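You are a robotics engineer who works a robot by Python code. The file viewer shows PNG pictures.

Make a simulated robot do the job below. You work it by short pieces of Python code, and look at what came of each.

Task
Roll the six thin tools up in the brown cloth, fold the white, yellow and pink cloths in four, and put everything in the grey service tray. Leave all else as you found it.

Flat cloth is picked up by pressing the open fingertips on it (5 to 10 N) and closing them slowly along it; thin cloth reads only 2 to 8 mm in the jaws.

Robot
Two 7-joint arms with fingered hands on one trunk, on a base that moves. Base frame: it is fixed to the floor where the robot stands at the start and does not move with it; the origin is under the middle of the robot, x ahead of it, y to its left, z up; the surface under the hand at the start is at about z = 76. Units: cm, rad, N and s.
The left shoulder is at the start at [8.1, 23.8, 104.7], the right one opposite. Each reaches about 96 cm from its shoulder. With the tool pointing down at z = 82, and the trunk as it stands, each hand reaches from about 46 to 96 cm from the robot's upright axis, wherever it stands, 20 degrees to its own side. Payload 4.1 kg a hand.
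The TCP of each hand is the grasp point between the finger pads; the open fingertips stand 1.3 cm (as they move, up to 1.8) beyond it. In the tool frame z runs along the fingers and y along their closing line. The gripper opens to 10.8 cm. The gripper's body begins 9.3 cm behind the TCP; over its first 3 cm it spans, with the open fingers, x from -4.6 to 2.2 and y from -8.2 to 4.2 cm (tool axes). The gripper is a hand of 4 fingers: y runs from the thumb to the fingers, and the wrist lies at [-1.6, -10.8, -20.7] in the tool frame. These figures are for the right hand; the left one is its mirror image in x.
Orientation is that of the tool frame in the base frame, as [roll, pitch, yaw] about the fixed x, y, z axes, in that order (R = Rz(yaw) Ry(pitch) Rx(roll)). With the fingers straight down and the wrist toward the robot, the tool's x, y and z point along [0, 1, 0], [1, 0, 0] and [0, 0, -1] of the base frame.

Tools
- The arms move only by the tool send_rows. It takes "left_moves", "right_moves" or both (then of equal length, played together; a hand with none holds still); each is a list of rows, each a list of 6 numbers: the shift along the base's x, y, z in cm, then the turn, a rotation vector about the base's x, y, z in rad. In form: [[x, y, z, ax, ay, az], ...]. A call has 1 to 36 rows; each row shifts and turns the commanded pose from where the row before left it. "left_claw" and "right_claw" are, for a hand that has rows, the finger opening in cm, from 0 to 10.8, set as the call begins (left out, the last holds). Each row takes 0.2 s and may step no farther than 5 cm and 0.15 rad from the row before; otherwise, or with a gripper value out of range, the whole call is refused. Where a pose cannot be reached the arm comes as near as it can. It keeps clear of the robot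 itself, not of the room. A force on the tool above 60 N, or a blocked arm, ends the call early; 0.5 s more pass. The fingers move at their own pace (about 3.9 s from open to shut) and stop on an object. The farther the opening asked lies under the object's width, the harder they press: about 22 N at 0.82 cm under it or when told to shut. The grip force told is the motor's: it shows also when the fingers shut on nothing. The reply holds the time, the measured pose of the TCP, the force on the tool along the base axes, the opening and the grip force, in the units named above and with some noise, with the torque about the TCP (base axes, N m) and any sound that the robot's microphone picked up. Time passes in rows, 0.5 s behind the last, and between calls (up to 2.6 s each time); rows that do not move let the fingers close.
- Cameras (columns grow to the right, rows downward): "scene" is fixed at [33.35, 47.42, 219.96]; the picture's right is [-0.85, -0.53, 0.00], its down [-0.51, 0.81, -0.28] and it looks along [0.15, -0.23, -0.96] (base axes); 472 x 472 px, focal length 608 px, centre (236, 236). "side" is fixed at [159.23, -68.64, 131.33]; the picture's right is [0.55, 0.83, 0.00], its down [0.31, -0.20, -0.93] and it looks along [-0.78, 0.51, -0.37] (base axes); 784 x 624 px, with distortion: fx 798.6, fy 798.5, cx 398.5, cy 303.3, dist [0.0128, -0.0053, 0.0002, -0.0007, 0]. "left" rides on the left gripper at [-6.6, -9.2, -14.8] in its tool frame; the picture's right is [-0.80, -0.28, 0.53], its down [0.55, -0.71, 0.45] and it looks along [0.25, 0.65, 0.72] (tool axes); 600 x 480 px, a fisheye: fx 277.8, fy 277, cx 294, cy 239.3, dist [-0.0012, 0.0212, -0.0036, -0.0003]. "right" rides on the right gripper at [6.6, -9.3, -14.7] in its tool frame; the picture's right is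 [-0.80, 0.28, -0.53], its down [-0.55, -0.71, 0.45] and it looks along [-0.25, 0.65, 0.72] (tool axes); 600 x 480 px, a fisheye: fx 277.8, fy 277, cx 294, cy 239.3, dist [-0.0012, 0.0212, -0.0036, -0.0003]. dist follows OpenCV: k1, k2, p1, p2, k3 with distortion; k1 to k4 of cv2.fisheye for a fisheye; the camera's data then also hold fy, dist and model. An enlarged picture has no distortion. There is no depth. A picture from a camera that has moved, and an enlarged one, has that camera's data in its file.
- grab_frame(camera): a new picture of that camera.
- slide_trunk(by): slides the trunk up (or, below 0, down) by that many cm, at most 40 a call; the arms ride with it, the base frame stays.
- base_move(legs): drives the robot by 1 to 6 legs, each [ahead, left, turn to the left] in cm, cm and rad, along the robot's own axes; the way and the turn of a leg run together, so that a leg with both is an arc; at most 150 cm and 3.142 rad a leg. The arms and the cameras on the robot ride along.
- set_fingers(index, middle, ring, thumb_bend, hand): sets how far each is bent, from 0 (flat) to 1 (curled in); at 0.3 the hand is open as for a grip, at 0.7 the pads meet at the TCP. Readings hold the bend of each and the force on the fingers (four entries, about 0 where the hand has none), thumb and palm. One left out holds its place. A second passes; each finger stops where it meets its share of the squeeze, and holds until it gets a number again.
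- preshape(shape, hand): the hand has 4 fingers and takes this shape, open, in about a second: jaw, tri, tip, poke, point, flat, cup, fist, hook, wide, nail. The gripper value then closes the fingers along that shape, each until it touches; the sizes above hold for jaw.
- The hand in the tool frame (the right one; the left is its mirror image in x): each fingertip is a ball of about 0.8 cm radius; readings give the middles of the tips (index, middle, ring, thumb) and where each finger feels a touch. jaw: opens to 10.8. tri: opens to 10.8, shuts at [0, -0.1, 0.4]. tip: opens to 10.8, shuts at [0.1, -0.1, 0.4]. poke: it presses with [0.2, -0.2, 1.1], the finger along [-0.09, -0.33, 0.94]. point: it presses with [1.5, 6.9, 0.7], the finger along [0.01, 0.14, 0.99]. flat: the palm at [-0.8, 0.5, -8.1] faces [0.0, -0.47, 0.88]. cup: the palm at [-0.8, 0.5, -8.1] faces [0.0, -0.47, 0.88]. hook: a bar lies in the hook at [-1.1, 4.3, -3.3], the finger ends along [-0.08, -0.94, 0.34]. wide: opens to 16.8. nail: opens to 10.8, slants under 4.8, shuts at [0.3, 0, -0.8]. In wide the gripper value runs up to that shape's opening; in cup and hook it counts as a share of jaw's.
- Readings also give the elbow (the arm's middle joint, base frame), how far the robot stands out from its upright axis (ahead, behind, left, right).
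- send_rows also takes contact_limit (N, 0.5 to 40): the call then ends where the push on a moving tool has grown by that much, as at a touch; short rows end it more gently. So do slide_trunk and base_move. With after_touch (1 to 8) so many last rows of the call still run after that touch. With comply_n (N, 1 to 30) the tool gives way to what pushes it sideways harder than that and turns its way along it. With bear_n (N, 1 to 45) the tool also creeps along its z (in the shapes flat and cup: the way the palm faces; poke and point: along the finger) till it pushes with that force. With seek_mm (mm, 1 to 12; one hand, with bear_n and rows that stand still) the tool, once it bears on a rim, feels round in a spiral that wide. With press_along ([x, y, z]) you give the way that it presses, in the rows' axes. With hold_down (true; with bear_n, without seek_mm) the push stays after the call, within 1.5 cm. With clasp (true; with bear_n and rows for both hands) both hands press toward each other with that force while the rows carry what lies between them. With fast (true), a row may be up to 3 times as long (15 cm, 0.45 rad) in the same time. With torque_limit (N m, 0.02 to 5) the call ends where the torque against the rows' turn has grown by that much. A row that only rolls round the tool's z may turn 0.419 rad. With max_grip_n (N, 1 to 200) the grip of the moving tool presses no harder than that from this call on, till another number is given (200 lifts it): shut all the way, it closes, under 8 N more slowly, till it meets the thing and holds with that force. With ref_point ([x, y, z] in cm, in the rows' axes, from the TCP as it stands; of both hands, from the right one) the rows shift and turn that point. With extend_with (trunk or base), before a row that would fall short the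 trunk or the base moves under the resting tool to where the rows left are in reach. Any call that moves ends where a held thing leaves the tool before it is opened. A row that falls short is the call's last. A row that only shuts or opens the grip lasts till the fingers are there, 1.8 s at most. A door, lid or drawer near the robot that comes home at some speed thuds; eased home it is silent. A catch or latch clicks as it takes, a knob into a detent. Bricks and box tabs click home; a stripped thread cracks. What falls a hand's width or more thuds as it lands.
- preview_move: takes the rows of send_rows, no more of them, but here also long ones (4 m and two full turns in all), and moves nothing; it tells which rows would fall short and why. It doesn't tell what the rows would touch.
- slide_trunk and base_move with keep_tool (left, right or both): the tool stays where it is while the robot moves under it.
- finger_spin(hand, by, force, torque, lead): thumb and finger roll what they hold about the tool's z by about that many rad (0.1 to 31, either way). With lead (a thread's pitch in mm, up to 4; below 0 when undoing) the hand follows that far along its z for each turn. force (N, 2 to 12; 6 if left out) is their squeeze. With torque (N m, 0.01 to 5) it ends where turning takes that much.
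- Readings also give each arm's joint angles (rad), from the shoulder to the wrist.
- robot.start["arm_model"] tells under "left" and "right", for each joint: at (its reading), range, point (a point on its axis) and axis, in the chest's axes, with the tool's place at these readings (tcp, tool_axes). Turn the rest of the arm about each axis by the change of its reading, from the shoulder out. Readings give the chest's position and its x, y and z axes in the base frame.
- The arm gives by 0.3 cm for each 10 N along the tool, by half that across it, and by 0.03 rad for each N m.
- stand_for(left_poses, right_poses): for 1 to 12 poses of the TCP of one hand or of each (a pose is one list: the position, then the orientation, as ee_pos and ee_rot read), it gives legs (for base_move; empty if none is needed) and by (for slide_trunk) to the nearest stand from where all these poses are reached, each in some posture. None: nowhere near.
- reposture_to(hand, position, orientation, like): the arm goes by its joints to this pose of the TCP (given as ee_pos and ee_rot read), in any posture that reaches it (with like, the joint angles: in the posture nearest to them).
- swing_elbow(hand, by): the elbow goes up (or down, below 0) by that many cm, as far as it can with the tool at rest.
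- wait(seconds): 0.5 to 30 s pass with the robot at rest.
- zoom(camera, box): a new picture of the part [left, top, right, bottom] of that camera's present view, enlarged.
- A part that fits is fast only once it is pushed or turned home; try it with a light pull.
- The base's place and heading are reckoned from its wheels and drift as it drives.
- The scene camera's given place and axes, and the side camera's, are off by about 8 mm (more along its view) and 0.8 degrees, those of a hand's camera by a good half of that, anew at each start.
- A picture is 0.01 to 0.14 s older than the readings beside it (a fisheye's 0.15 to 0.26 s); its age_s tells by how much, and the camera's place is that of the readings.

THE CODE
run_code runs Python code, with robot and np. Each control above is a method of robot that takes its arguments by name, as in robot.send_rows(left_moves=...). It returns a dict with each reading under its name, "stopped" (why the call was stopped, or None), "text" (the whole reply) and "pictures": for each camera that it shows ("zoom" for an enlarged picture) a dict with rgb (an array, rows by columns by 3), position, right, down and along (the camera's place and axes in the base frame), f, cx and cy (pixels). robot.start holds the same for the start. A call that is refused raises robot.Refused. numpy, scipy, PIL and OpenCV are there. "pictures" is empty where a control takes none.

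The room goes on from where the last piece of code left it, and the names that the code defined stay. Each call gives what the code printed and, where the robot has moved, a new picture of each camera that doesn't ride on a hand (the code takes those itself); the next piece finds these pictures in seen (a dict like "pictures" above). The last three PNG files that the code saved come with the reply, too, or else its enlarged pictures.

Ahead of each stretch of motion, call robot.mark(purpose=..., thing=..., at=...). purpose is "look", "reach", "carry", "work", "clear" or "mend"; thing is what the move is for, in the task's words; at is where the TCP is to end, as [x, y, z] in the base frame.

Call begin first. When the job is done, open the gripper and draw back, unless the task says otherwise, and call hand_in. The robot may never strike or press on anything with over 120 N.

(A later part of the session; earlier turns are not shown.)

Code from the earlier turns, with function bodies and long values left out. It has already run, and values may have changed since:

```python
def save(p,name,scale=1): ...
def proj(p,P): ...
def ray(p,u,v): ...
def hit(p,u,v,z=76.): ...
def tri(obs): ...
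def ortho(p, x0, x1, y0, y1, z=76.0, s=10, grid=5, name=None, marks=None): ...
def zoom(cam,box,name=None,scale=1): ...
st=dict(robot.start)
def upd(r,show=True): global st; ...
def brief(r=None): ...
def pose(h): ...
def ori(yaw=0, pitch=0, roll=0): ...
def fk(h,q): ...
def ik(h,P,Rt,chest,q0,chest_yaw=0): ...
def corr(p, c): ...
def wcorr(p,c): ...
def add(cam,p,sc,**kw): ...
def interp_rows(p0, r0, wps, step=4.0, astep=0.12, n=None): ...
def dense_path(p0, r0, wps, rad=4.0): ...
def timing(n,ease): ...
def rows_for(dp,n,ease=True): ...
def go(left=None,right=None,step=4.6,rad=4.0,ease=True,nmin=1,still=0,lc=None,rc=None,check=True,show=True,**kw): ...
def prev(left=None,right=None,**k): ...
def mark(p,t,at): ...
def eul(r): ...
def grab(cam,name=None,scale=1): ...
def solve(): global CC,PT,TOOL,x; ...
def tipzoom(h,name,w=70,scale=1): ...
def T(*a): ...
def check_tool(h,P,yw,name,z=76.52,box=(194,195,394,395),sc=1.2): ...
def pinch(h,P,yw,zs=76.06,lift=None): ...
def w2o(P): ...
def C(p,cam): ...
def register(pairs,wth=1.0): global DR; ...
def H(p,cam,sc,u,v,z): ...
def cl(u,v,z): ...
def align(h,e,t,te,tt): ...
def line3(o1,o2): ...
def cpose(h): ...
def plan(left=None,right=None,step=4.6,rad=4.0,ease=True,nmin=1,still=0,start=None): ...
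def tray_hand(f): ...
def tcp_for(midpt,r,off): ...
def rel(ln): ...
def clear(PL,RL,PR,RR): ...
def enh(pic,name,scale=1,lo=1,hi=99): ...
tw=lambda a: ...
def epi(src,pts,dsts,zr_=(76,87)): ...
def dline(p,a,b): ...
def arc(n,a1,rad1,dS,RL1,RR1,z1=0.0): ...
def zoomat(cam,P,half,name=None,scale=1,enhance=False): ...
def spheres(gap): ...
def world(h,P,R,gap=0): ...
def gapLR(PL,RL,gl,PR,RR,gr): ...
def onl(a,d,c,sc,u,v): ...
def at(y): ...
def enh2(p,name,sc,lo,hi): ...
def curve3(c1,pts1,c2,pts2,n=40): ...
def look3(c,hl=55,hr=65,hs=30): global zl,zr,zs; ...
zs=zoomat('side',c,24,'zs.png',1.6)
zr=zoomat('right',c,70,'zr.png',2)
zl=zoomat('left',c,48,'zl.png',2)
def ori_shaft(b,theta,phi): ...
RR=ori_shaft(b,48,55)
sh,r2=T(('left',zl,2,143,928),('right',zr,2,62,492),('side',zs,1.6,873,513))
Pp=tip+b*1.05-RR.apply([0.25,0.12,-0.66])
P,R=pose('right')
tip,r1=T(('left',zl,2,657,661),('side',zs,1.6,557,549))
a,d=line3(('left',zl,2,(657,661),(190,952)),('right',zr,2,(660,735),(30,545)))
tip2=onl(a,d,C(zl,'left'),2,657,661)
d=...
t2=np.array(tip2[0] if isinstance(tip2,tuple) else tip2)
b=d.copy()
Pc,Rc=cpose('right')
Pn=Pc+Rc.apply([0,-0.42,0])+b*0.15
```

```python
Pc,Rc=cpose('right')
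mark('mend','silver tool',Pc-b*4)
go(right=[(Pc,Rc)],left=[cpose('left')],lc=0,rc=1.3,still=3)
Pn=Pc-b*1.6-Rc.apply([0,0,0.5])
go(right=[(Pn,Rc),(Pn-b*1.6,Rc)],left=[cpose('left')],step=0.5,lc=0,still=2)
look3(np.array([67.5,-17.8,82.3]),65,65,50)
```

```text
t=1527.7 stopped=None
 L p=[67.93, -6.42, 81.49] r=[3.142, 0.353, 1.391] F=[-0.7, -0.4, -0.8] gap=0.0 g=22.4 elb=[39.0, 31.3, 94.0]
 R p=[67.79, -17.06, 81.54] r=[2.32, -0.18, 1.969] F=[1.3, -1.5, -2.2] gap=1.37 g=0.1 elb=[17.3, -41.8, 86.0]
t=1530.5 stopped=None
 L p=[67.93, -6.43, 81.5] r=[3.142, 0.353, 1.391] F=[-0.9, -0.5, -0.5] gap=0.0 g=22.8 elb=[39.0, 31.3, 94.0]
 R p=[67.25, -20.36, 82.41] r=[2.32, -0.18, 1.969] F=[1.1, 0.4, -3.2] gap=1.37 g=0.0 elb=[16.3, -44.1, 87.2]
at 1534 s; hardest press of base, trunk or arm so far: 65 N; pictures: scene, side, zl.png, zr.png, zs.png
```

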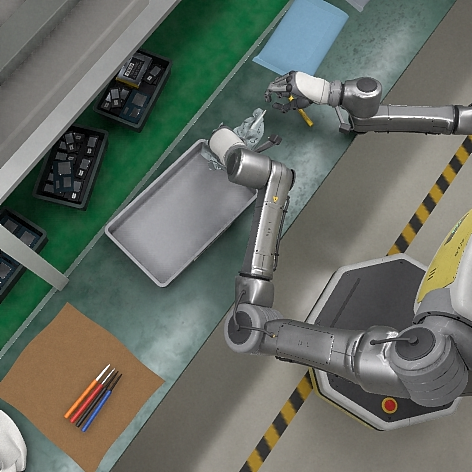

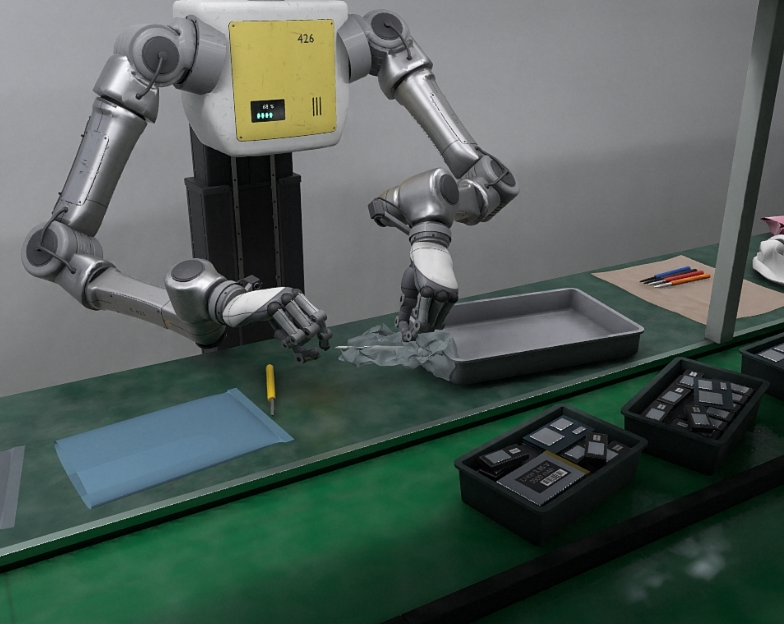

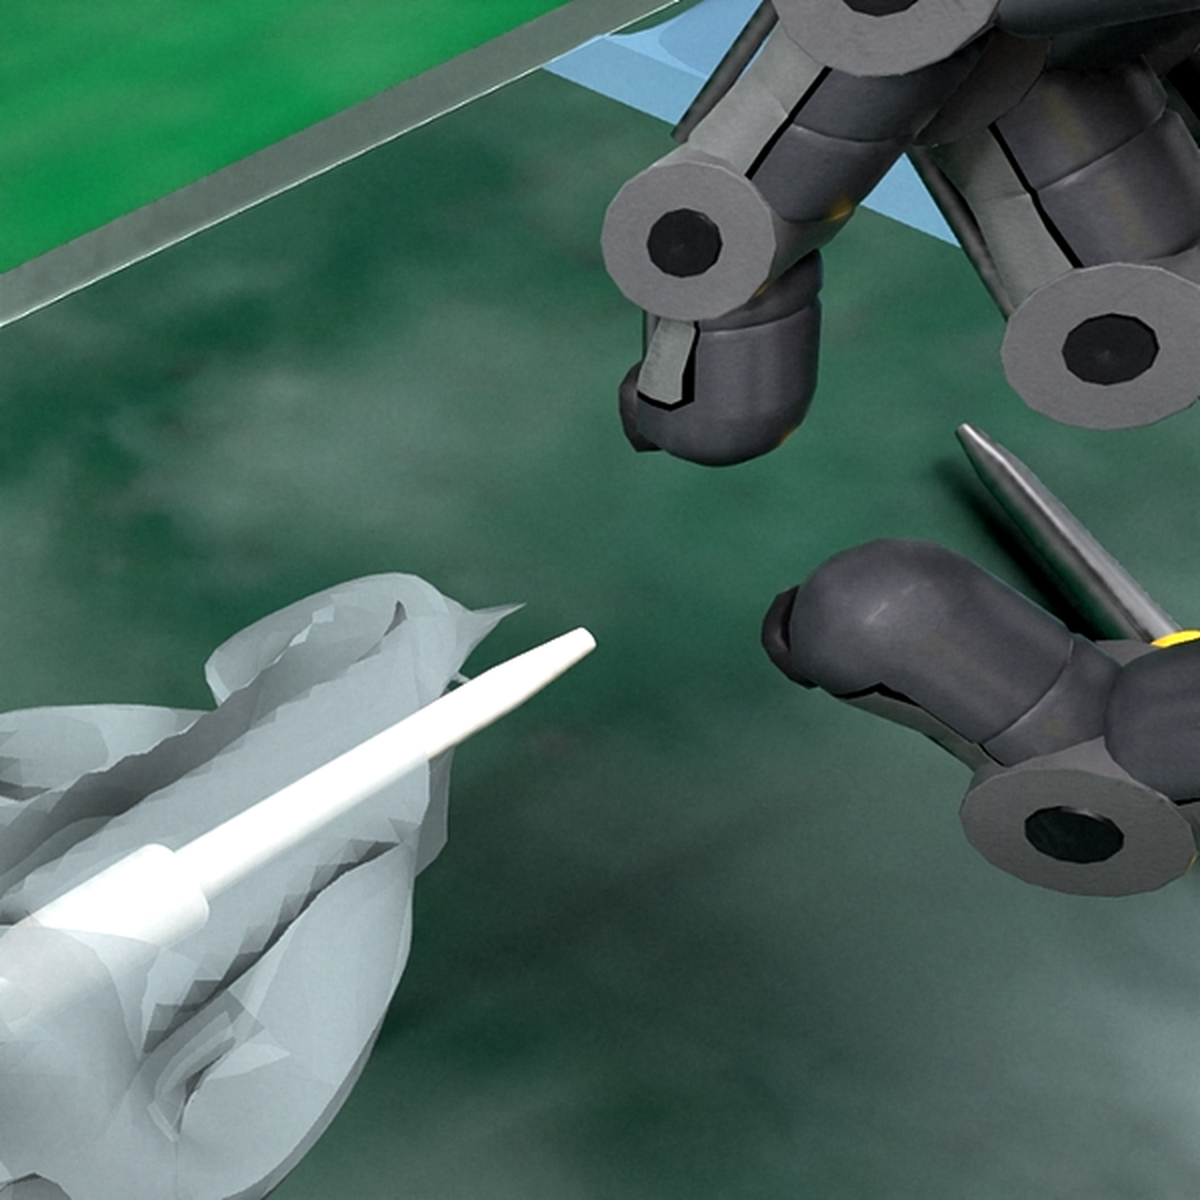

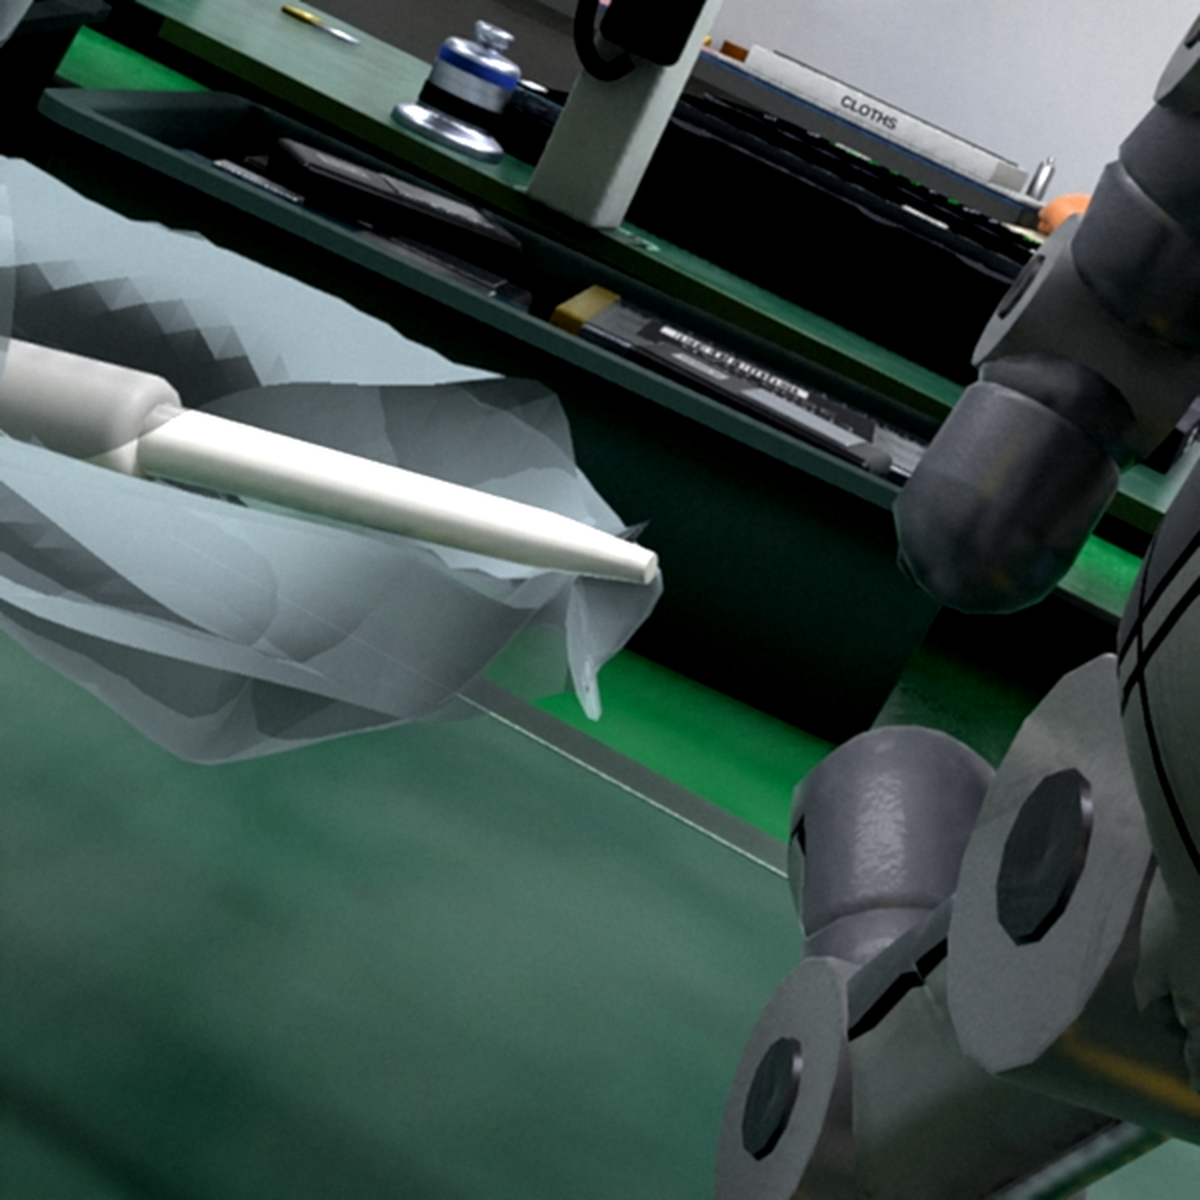

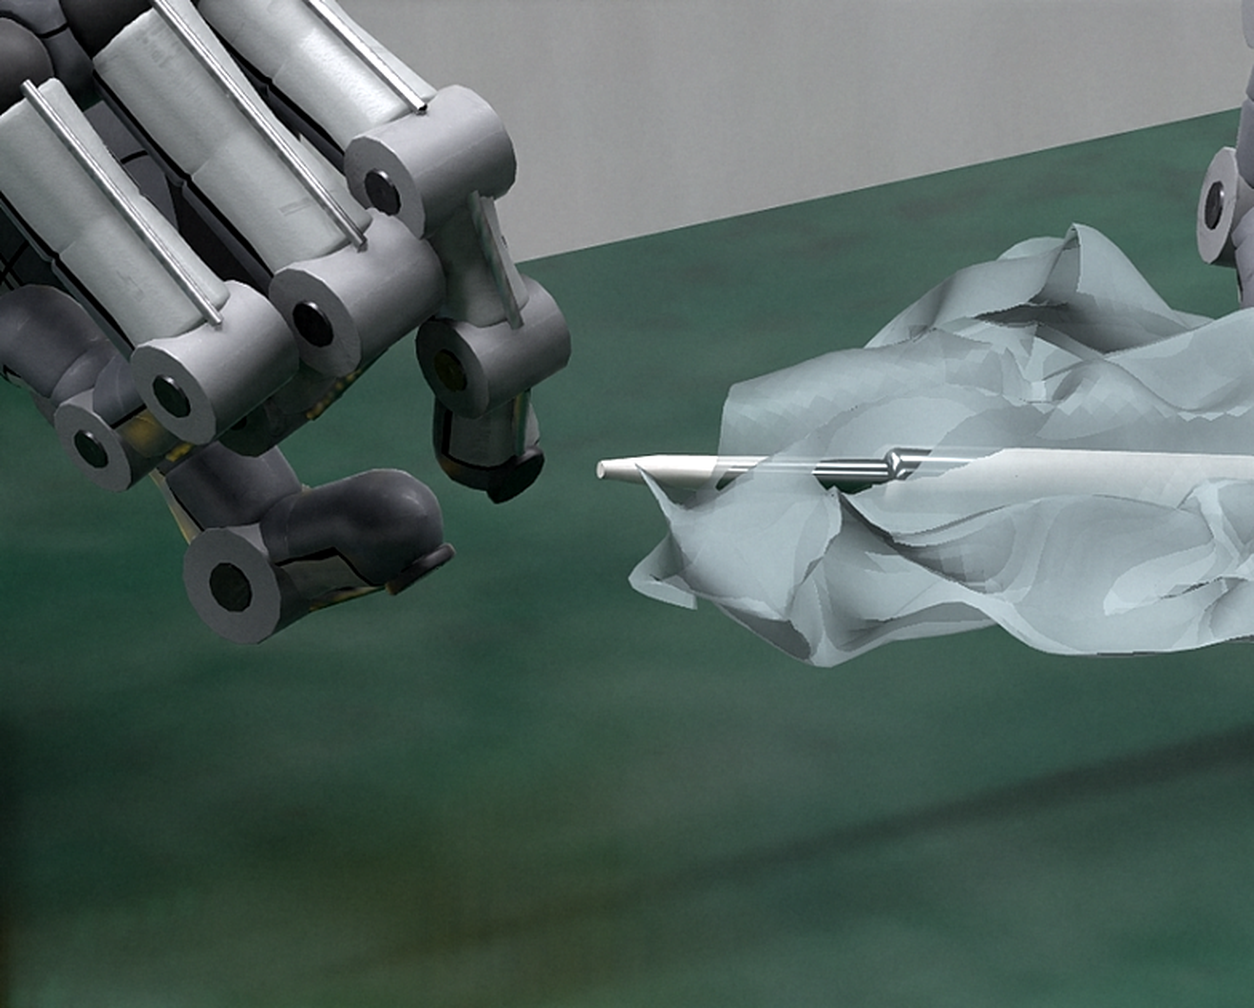

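```python
Pc,Rc=cpose('right')
go(right=[(Pc+[-0.5,-0.8,1.2],Rc)],left=[cpose('left')],lc=0,show=False)
upd(robot.preshape(shape='tip',hand='right'),True)
go(right=[cpose('right')],left=[cpose('left')],lc=0,rc=1.5,still=16)
print(st['right_fingertips'])
look3(np.array([67.3,-19.3,82.8]),75,75,55)
```

```text
t=1538.0 stopped=None
 L p=[67.93, -6.43, 81.5] r=[3.142, 0.353, 1.391] F=[-1.5, 0.1, -0.6] gap=0.0 g=21.4 elb=[39.0, 31.3, 94.0]
 R p=[66.75, -21.15, 83.62] r=[2.32, -0.18, 1.969] F=[2.1, 0.7, -4.0] gap=10.27 g=0.0 elb=[16.0, -45.5, 88.1]
t=1544.0 stopped=None
 L p=[67.93, -6.42, 81.49] r=[3.142, 0.353, 1.391] F=[-1.2, 0.2, -0.4] gap=0.0 g=22.1 elb=[39.0, 31.3, 94.0]
 R p=[66.76, -21.15, 83.62] r=[2.32, -0.18, 1.969] F=[2.1, 0.7, -4.0] gap=1.52 g=0.0 elb=[16.1, -45.5, 88.1]
[[0.13, 1.51, 0.45], [-0.93, -0.41, -5.02], [-2.67, -0.81, -6.04], [0.03, -1.55, 0.28]]
at 1547 s; hardest press of base, trunk or arm so far: 65 N; pictures: scene, side, zl.png, zr.png, zs.png
```

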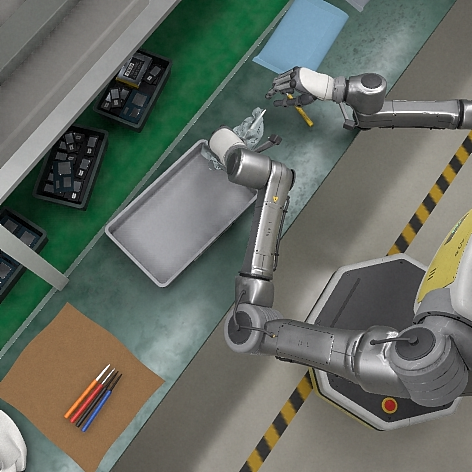

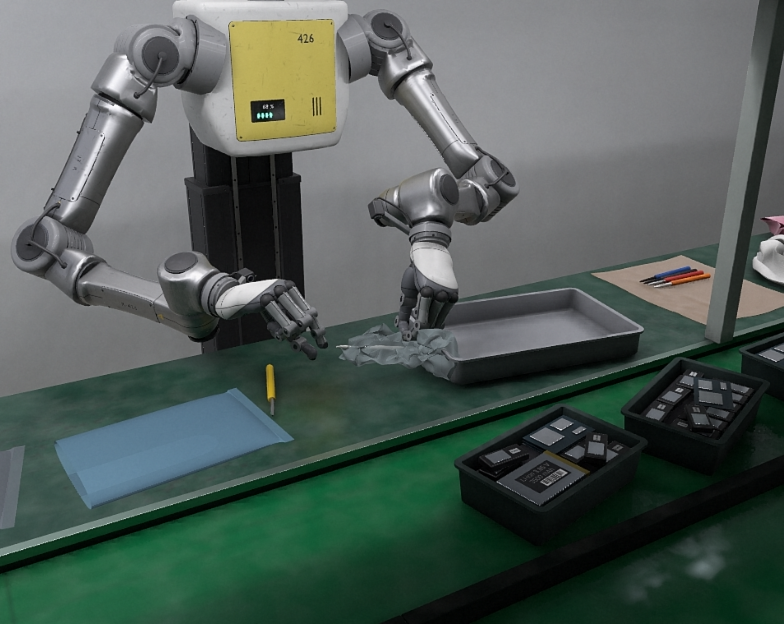

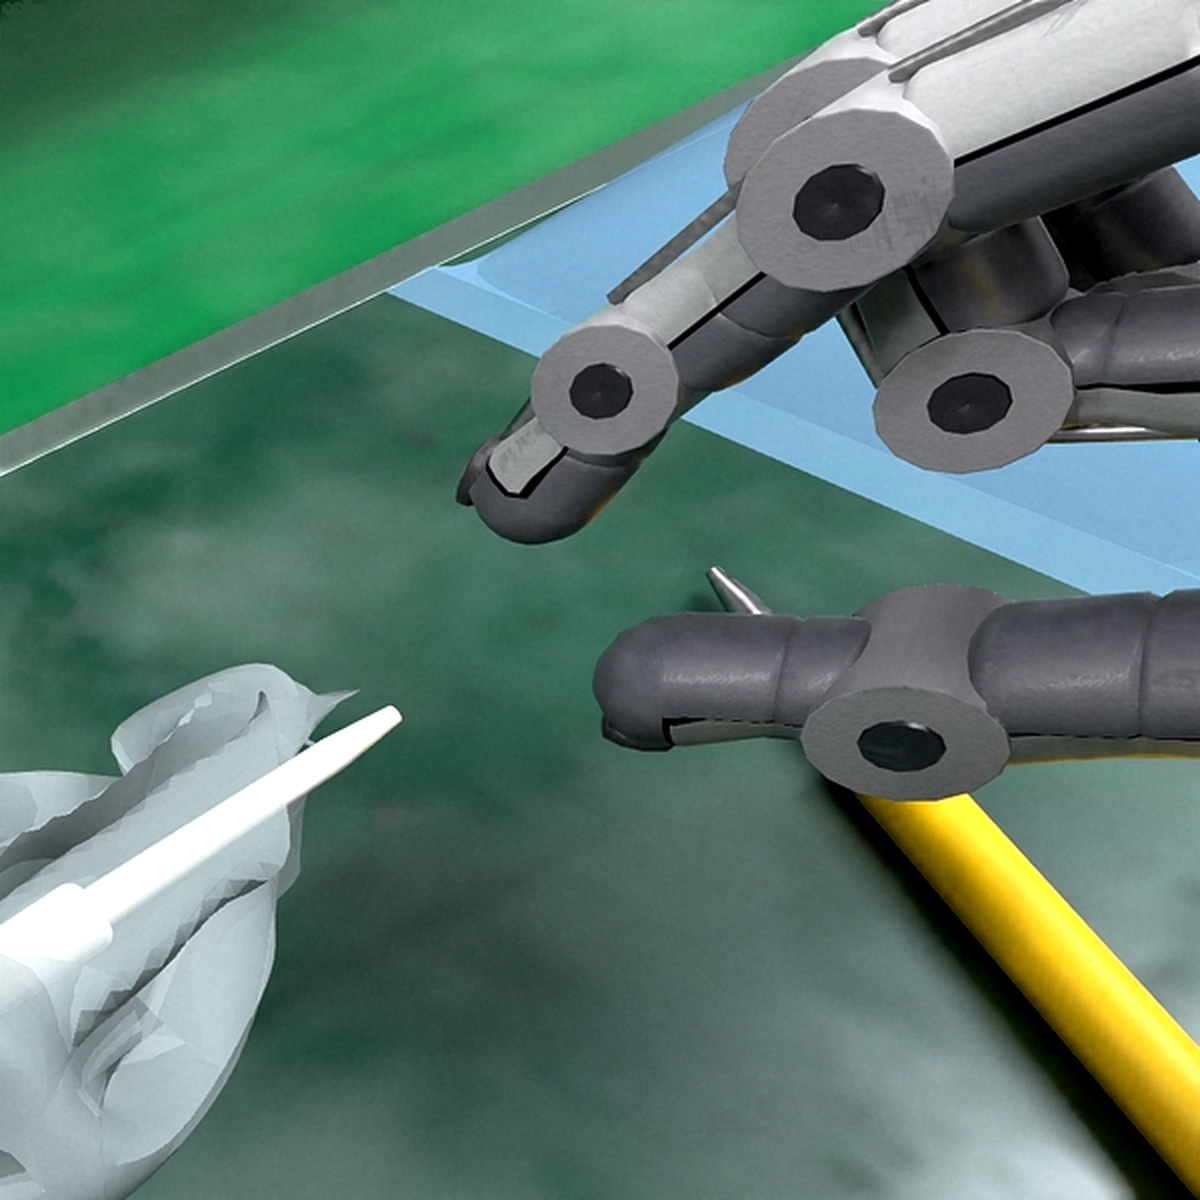

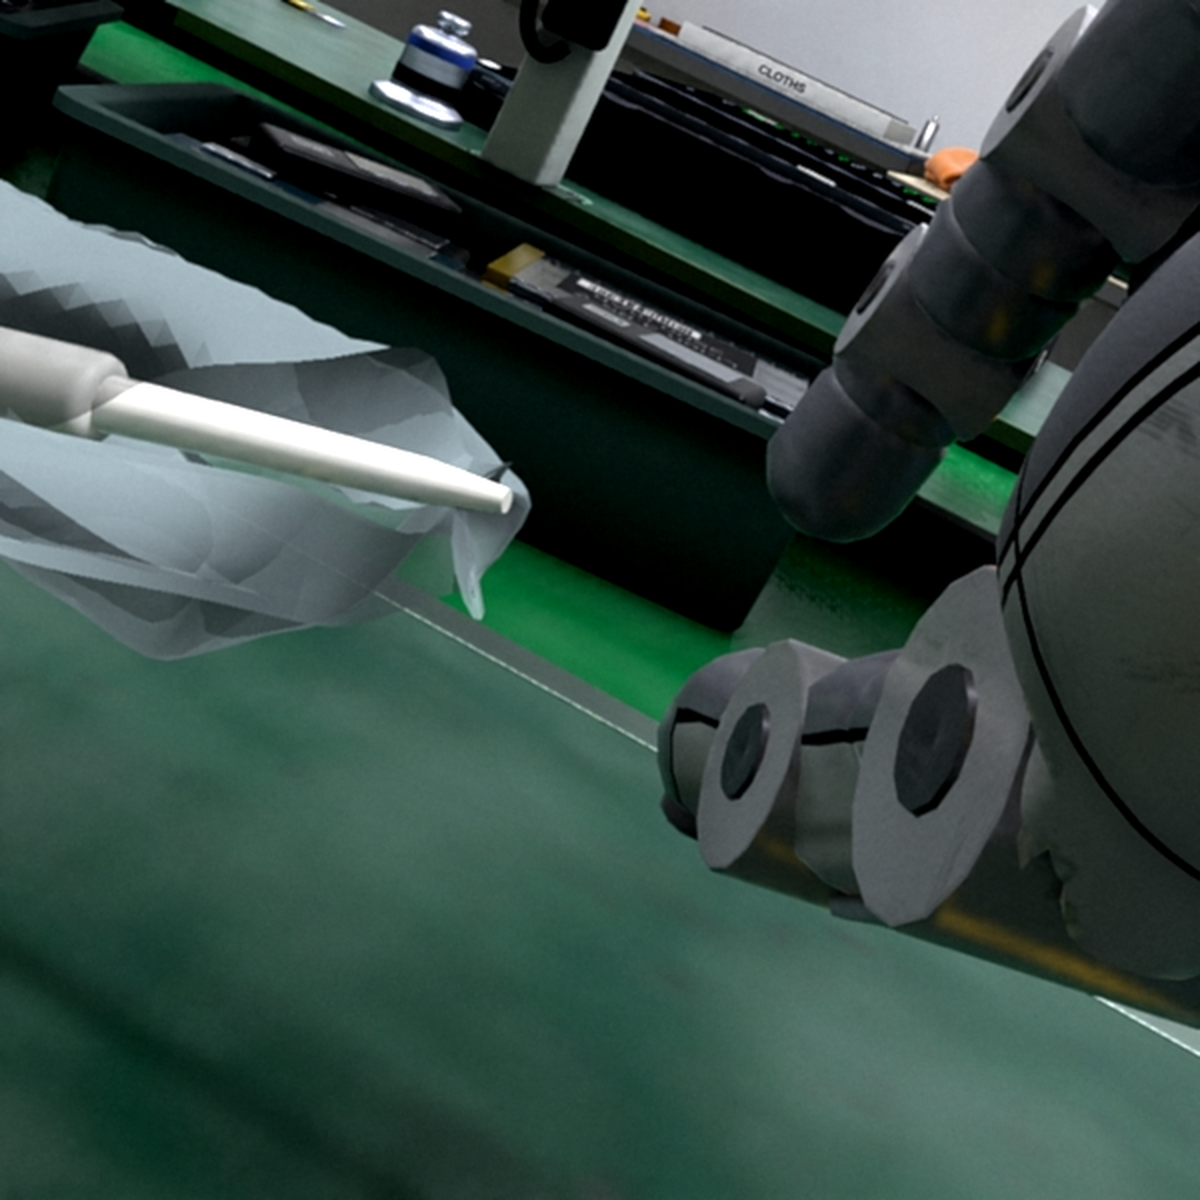

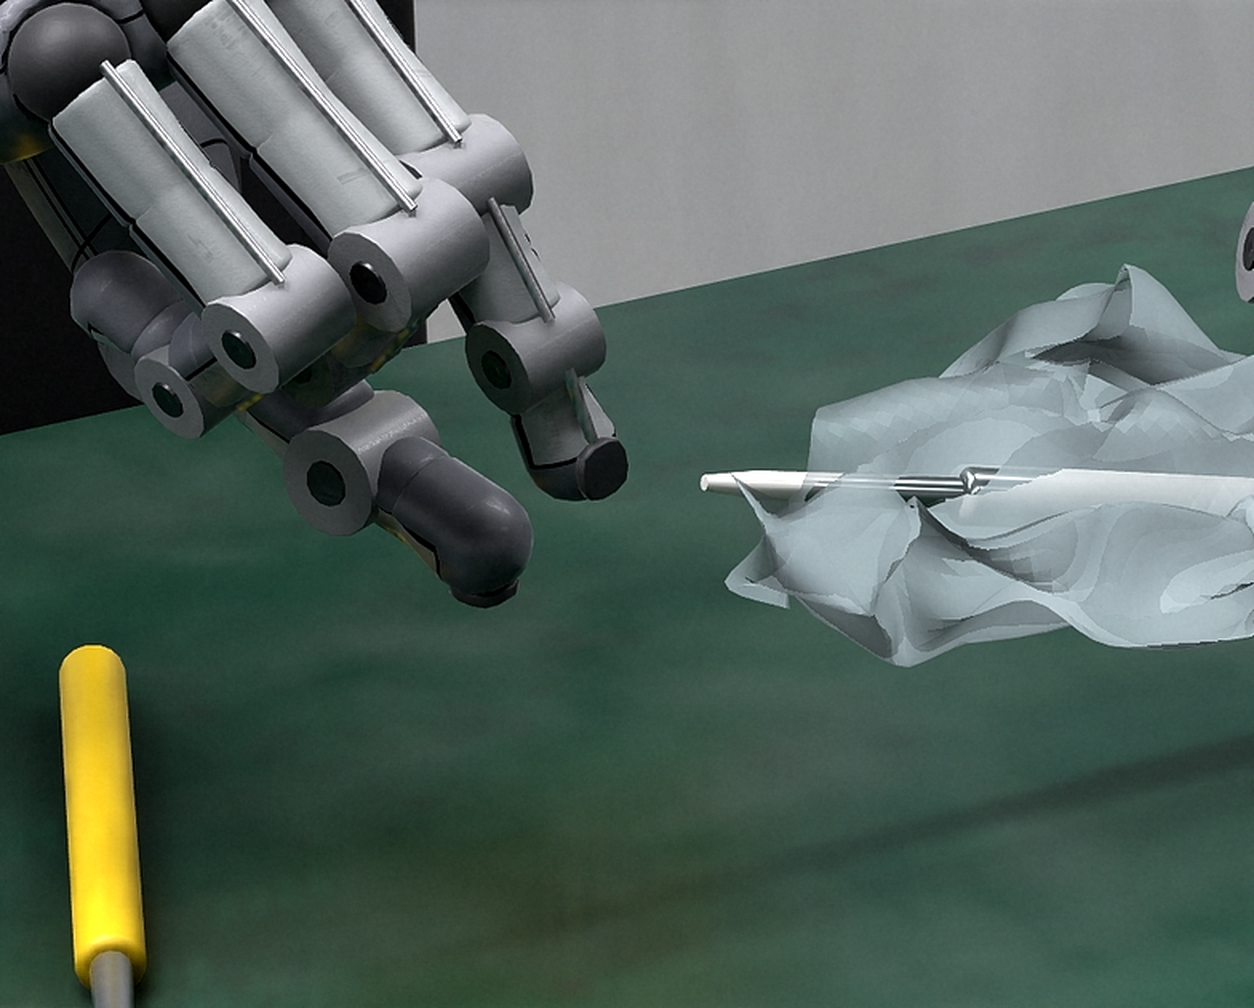

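```python
tip,r1=T(('left',zl,2,396,714),('right',zr,2,507,500),('side',zs,1.6,704,482))
sh,r2=T(('left',zl,2,93,905),('right',zr,2,108,405),('side',zs,1.6,968,482))
print(tip,r1,sh,r2, T(('left',zl,2,358,690),('right',zr,2,512,463),('side',zs,1.6,737,477)))
b=(sh-tip)/np.linalg.norm(sh-tip); print(b)
RR=ori_shaft(b,50,62)
SP=np.array([0.08,0.0,0.25])
Pp=tip+b*1.15-RR.apply(SP)
print(Pp,'wrist',Pp+RR.apply([-1.6,-10.8,-20.7]),gapLR(*cpose('left'),0,Pp,RR,1.2))
mark('reach','silver tool',Pp)
go(right=[(Pp-b*2.4,RR),(Pp-b*1.0,RR)],left=[cpose('left')],step=0.6,lc=0,still=2)
look3(np.array([67.5,-17.5,82.6]),55,55,40)
```

```text
[ 67.1  -17.93  82.82] [0.03 0.06 0.07] [ 67.48 -13.5   81.77] [0.08 0.18 0.22] (array([ 67.59, -17.68,  83.04]), array([0.08, 0.08, 0.12]))
[ 0.08317708  0.96966959 -0.22983139]
[ 67.04251888 -16.95822616  82.71349637] wrist [ 45.88229366 -25.32551057  88.18372672] (8.6, 1, 1)
t=1550.3 stopped=None
 L p=[67.93, -6.42, 81.5] r=[3.142, 0.353, 1.391] F=[-1.4, -0.1, -0.3] gap=0.0 g=22.1 elb=[39.0, 31.3, 94.0]
 R p=[66.97, -17.9, 82.99] r=[2.294, -0.089, 1.86] F=[1.3, -1.2, -2.8] gap=1.52 g=0.1 elb=[15.8, -41.0, 85.3]
at 1553 s; hardest press of base, trunk or arm so far: 65 N; pictures: scene, side, zl.png, zr.png, zs.png
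```

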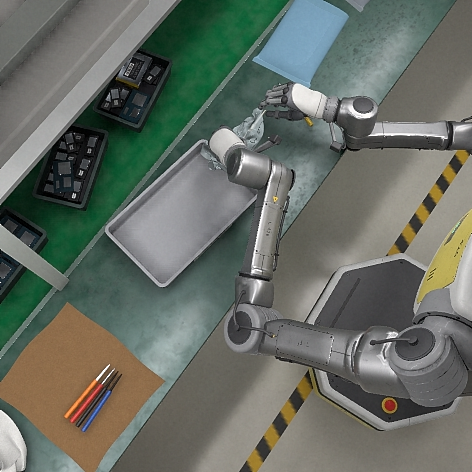

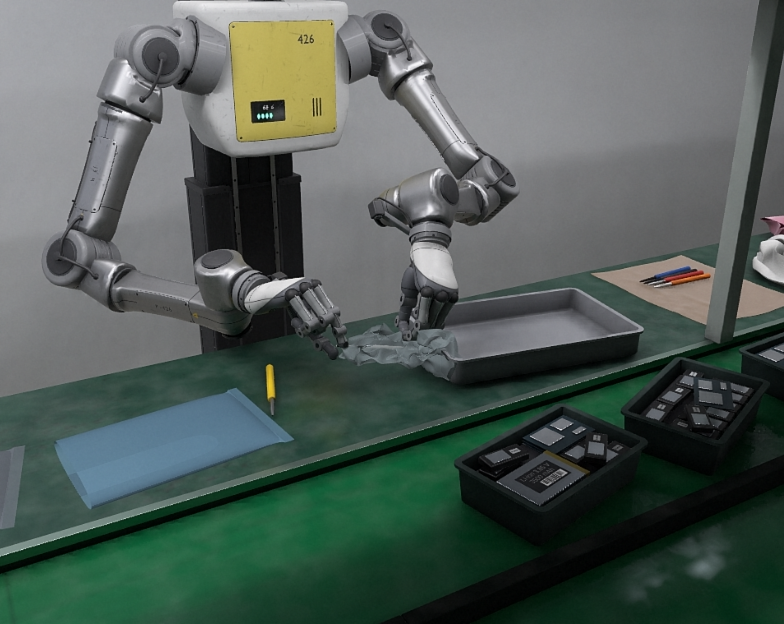

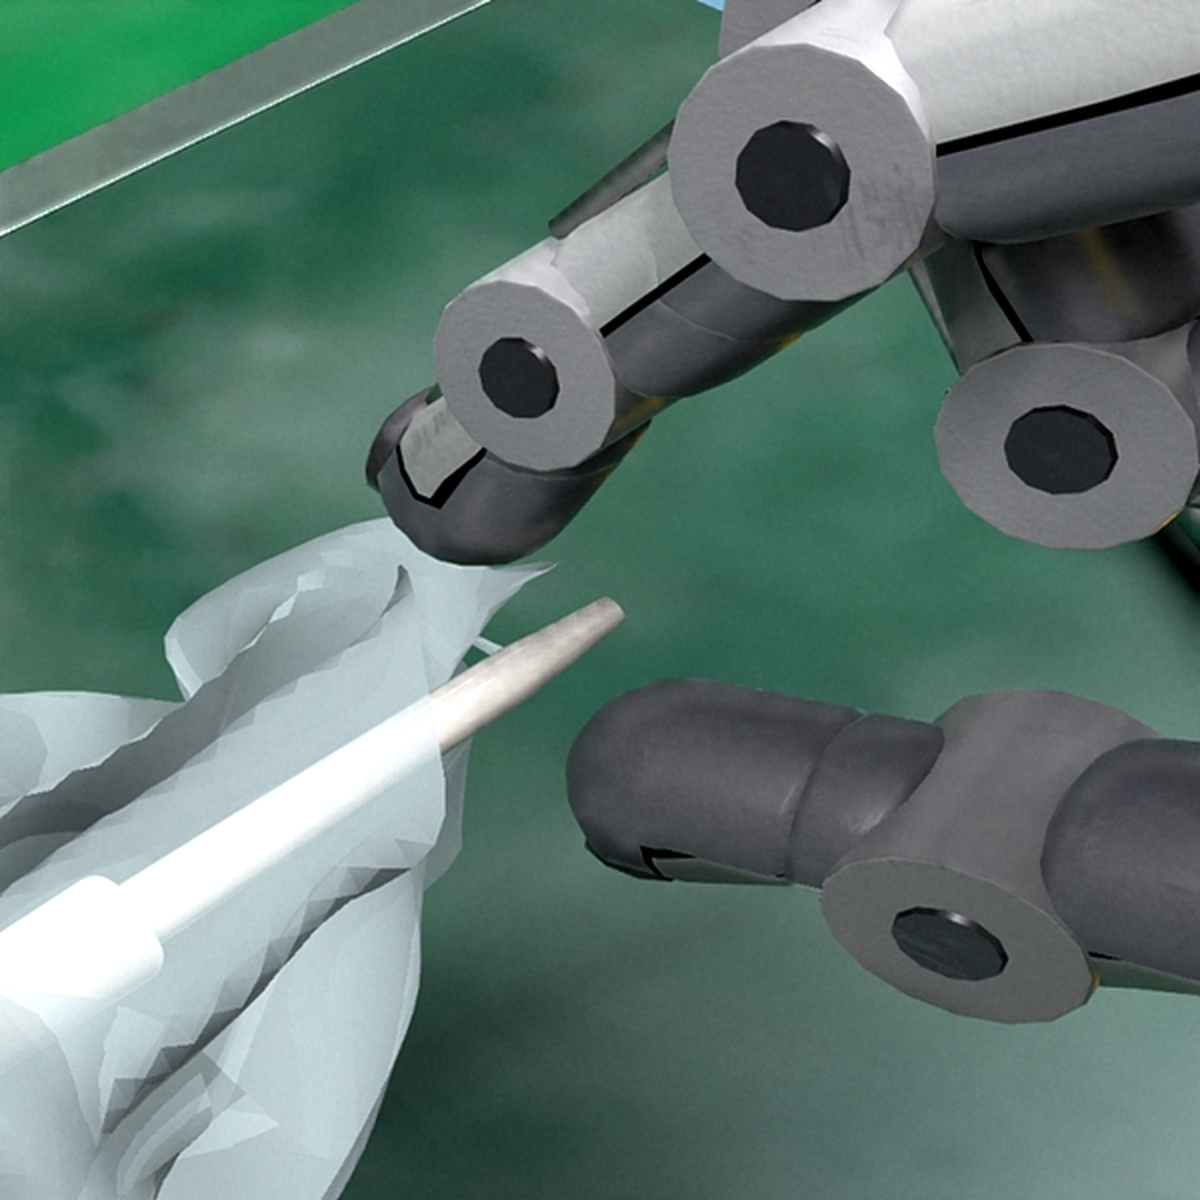

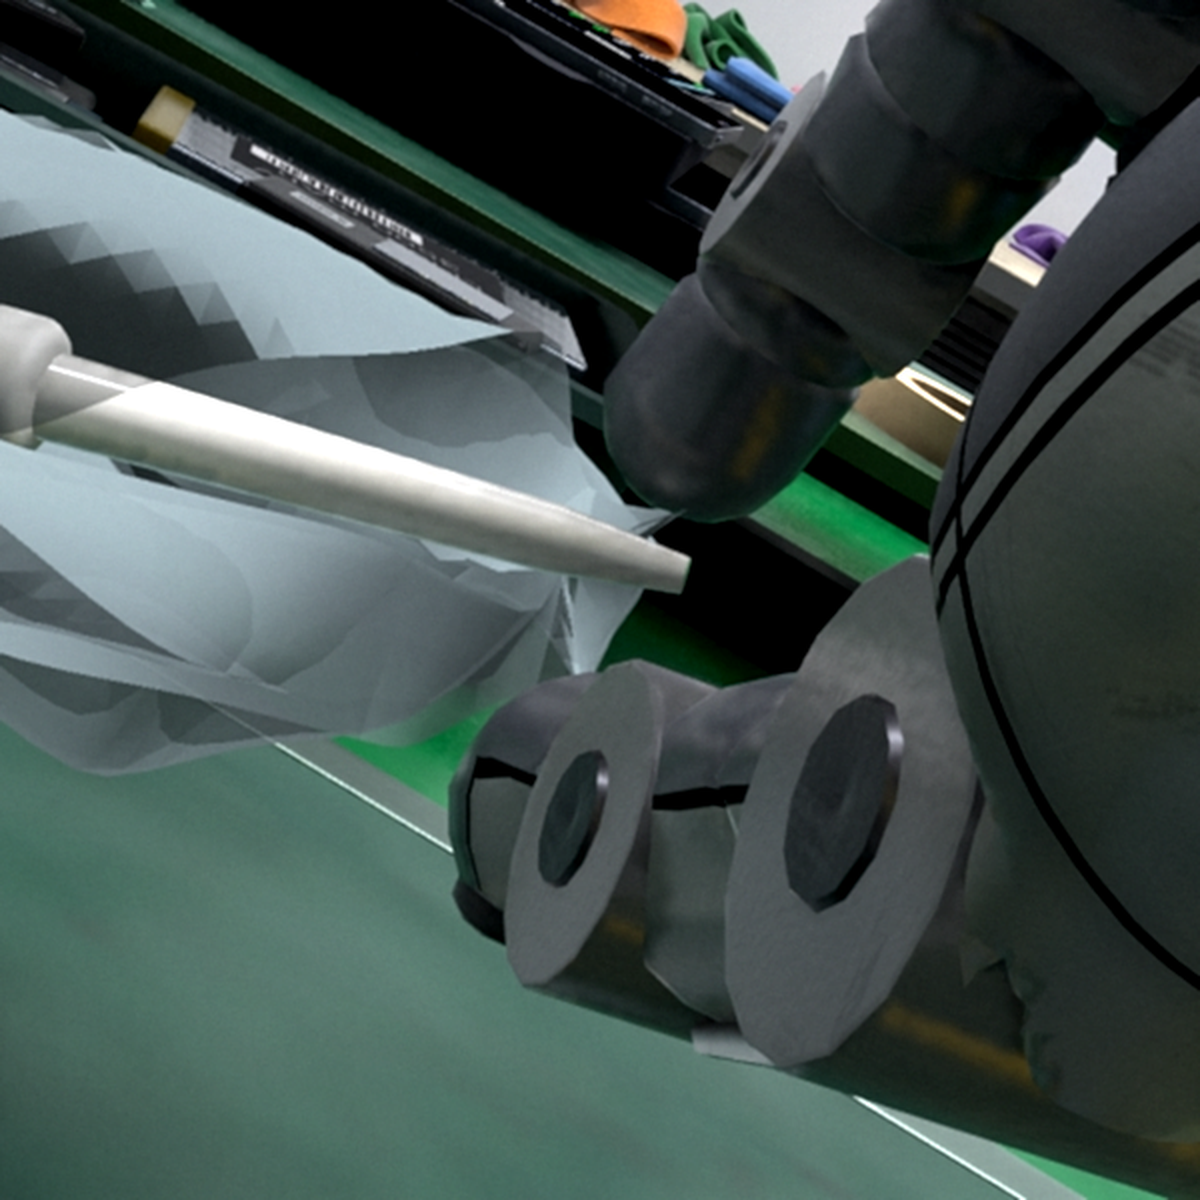

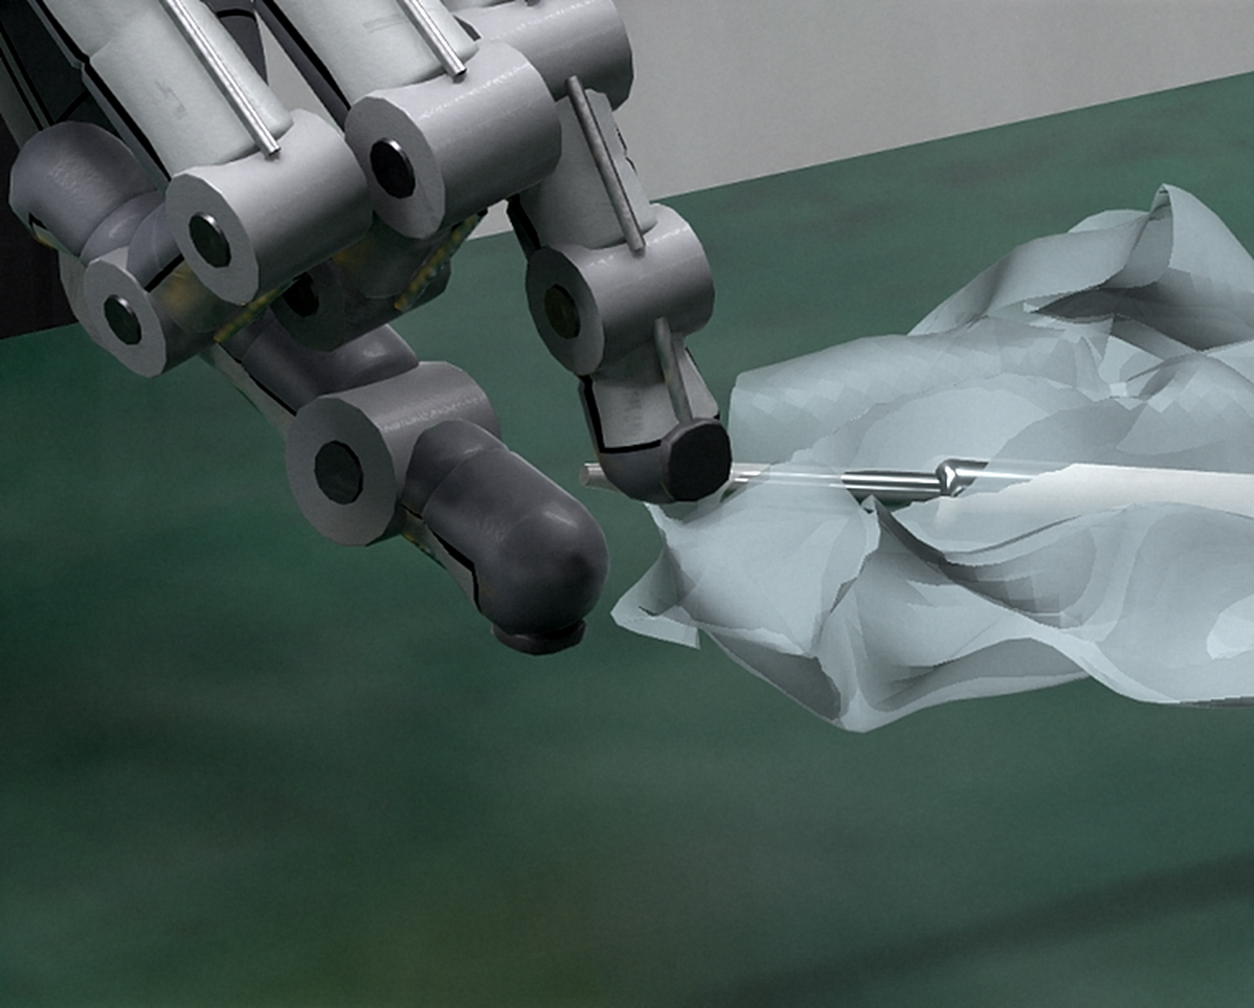

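```python
tip,r1=T(('left',zl,2,616,607),('right',zr,2,686,575),('side',zs,1.6,585,475))
sh,r2=T(('left',zl,2,138,908),('right',zr,2,50,397),('side',zs,1.6,946,479))
print(tip,r1,sh,r2)
b=(sh-tip)/np.linalg.norm(sh-tip); print(b)
P,R=pose('right'); print(R.inv().apply(tip-P))
SP=np.array([0.08,0.08,0.22])
Pp=tip+b*1.2-RR.apply(SP); print(Pp)
mark('work','silver tool',Pp)
go(right=[(Pp,RR)],left=[cpose('left')],step=0.4,lc=0,show=False)
go(right=[(Pp,RR)],left=[cpose('left')],lc=0,rc=0,still=8,max_grip_n=25)
print(st['right_finger forces'],st['right_fingertips'],st.get('right_touch'))
look3(np.array([67.3,-17,82.6]),55,55,40)
```

```text
[ 67.05 -17.88  82.98] [0.09 0.05 0.08] [ 67.44 -13.49  81.88] [0.13 0.17 0.22]
[ 0.08585603  0.96643067 -0.24215803]
[-0.0045201   0.04729493  0.06813779]
[ 66.96850796 -16.86524399  82.76776219]
t=1556.7 stopped=None
 L p=[67.94, -6.4, 81.49] r=[3.142, 0.353, 1.391] F=[-1.4, 0.1, -0.7] gap=0.0 g=22.0 elb=[39.0, 31.3, 94.0]
 R p=[66.99, -16.86, 82.7] r=[2.296, -0.091, 1.851] F=[0.8, -1.3, -2.0] gap=0.0 g=7.5 elb=[15.9, -40.1, 84.8]
[0.0, 0.0, 0.1, 0.1, 0.0, 0.0] [[0.22, 0.09, 0.41], [-0.9, -0.29, -5.86], [-2.75, -0.66, -6.62], [0.08, -1.03, 0.29]] [[0.39, 0.15, -0.19], None, None, [0.22, -0.17, -0.23]]
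at 1560 s; hardest press of base, trunk or arm so far: 65 N; pictures: scene, side, zl.png, zr.png, zs.png
```

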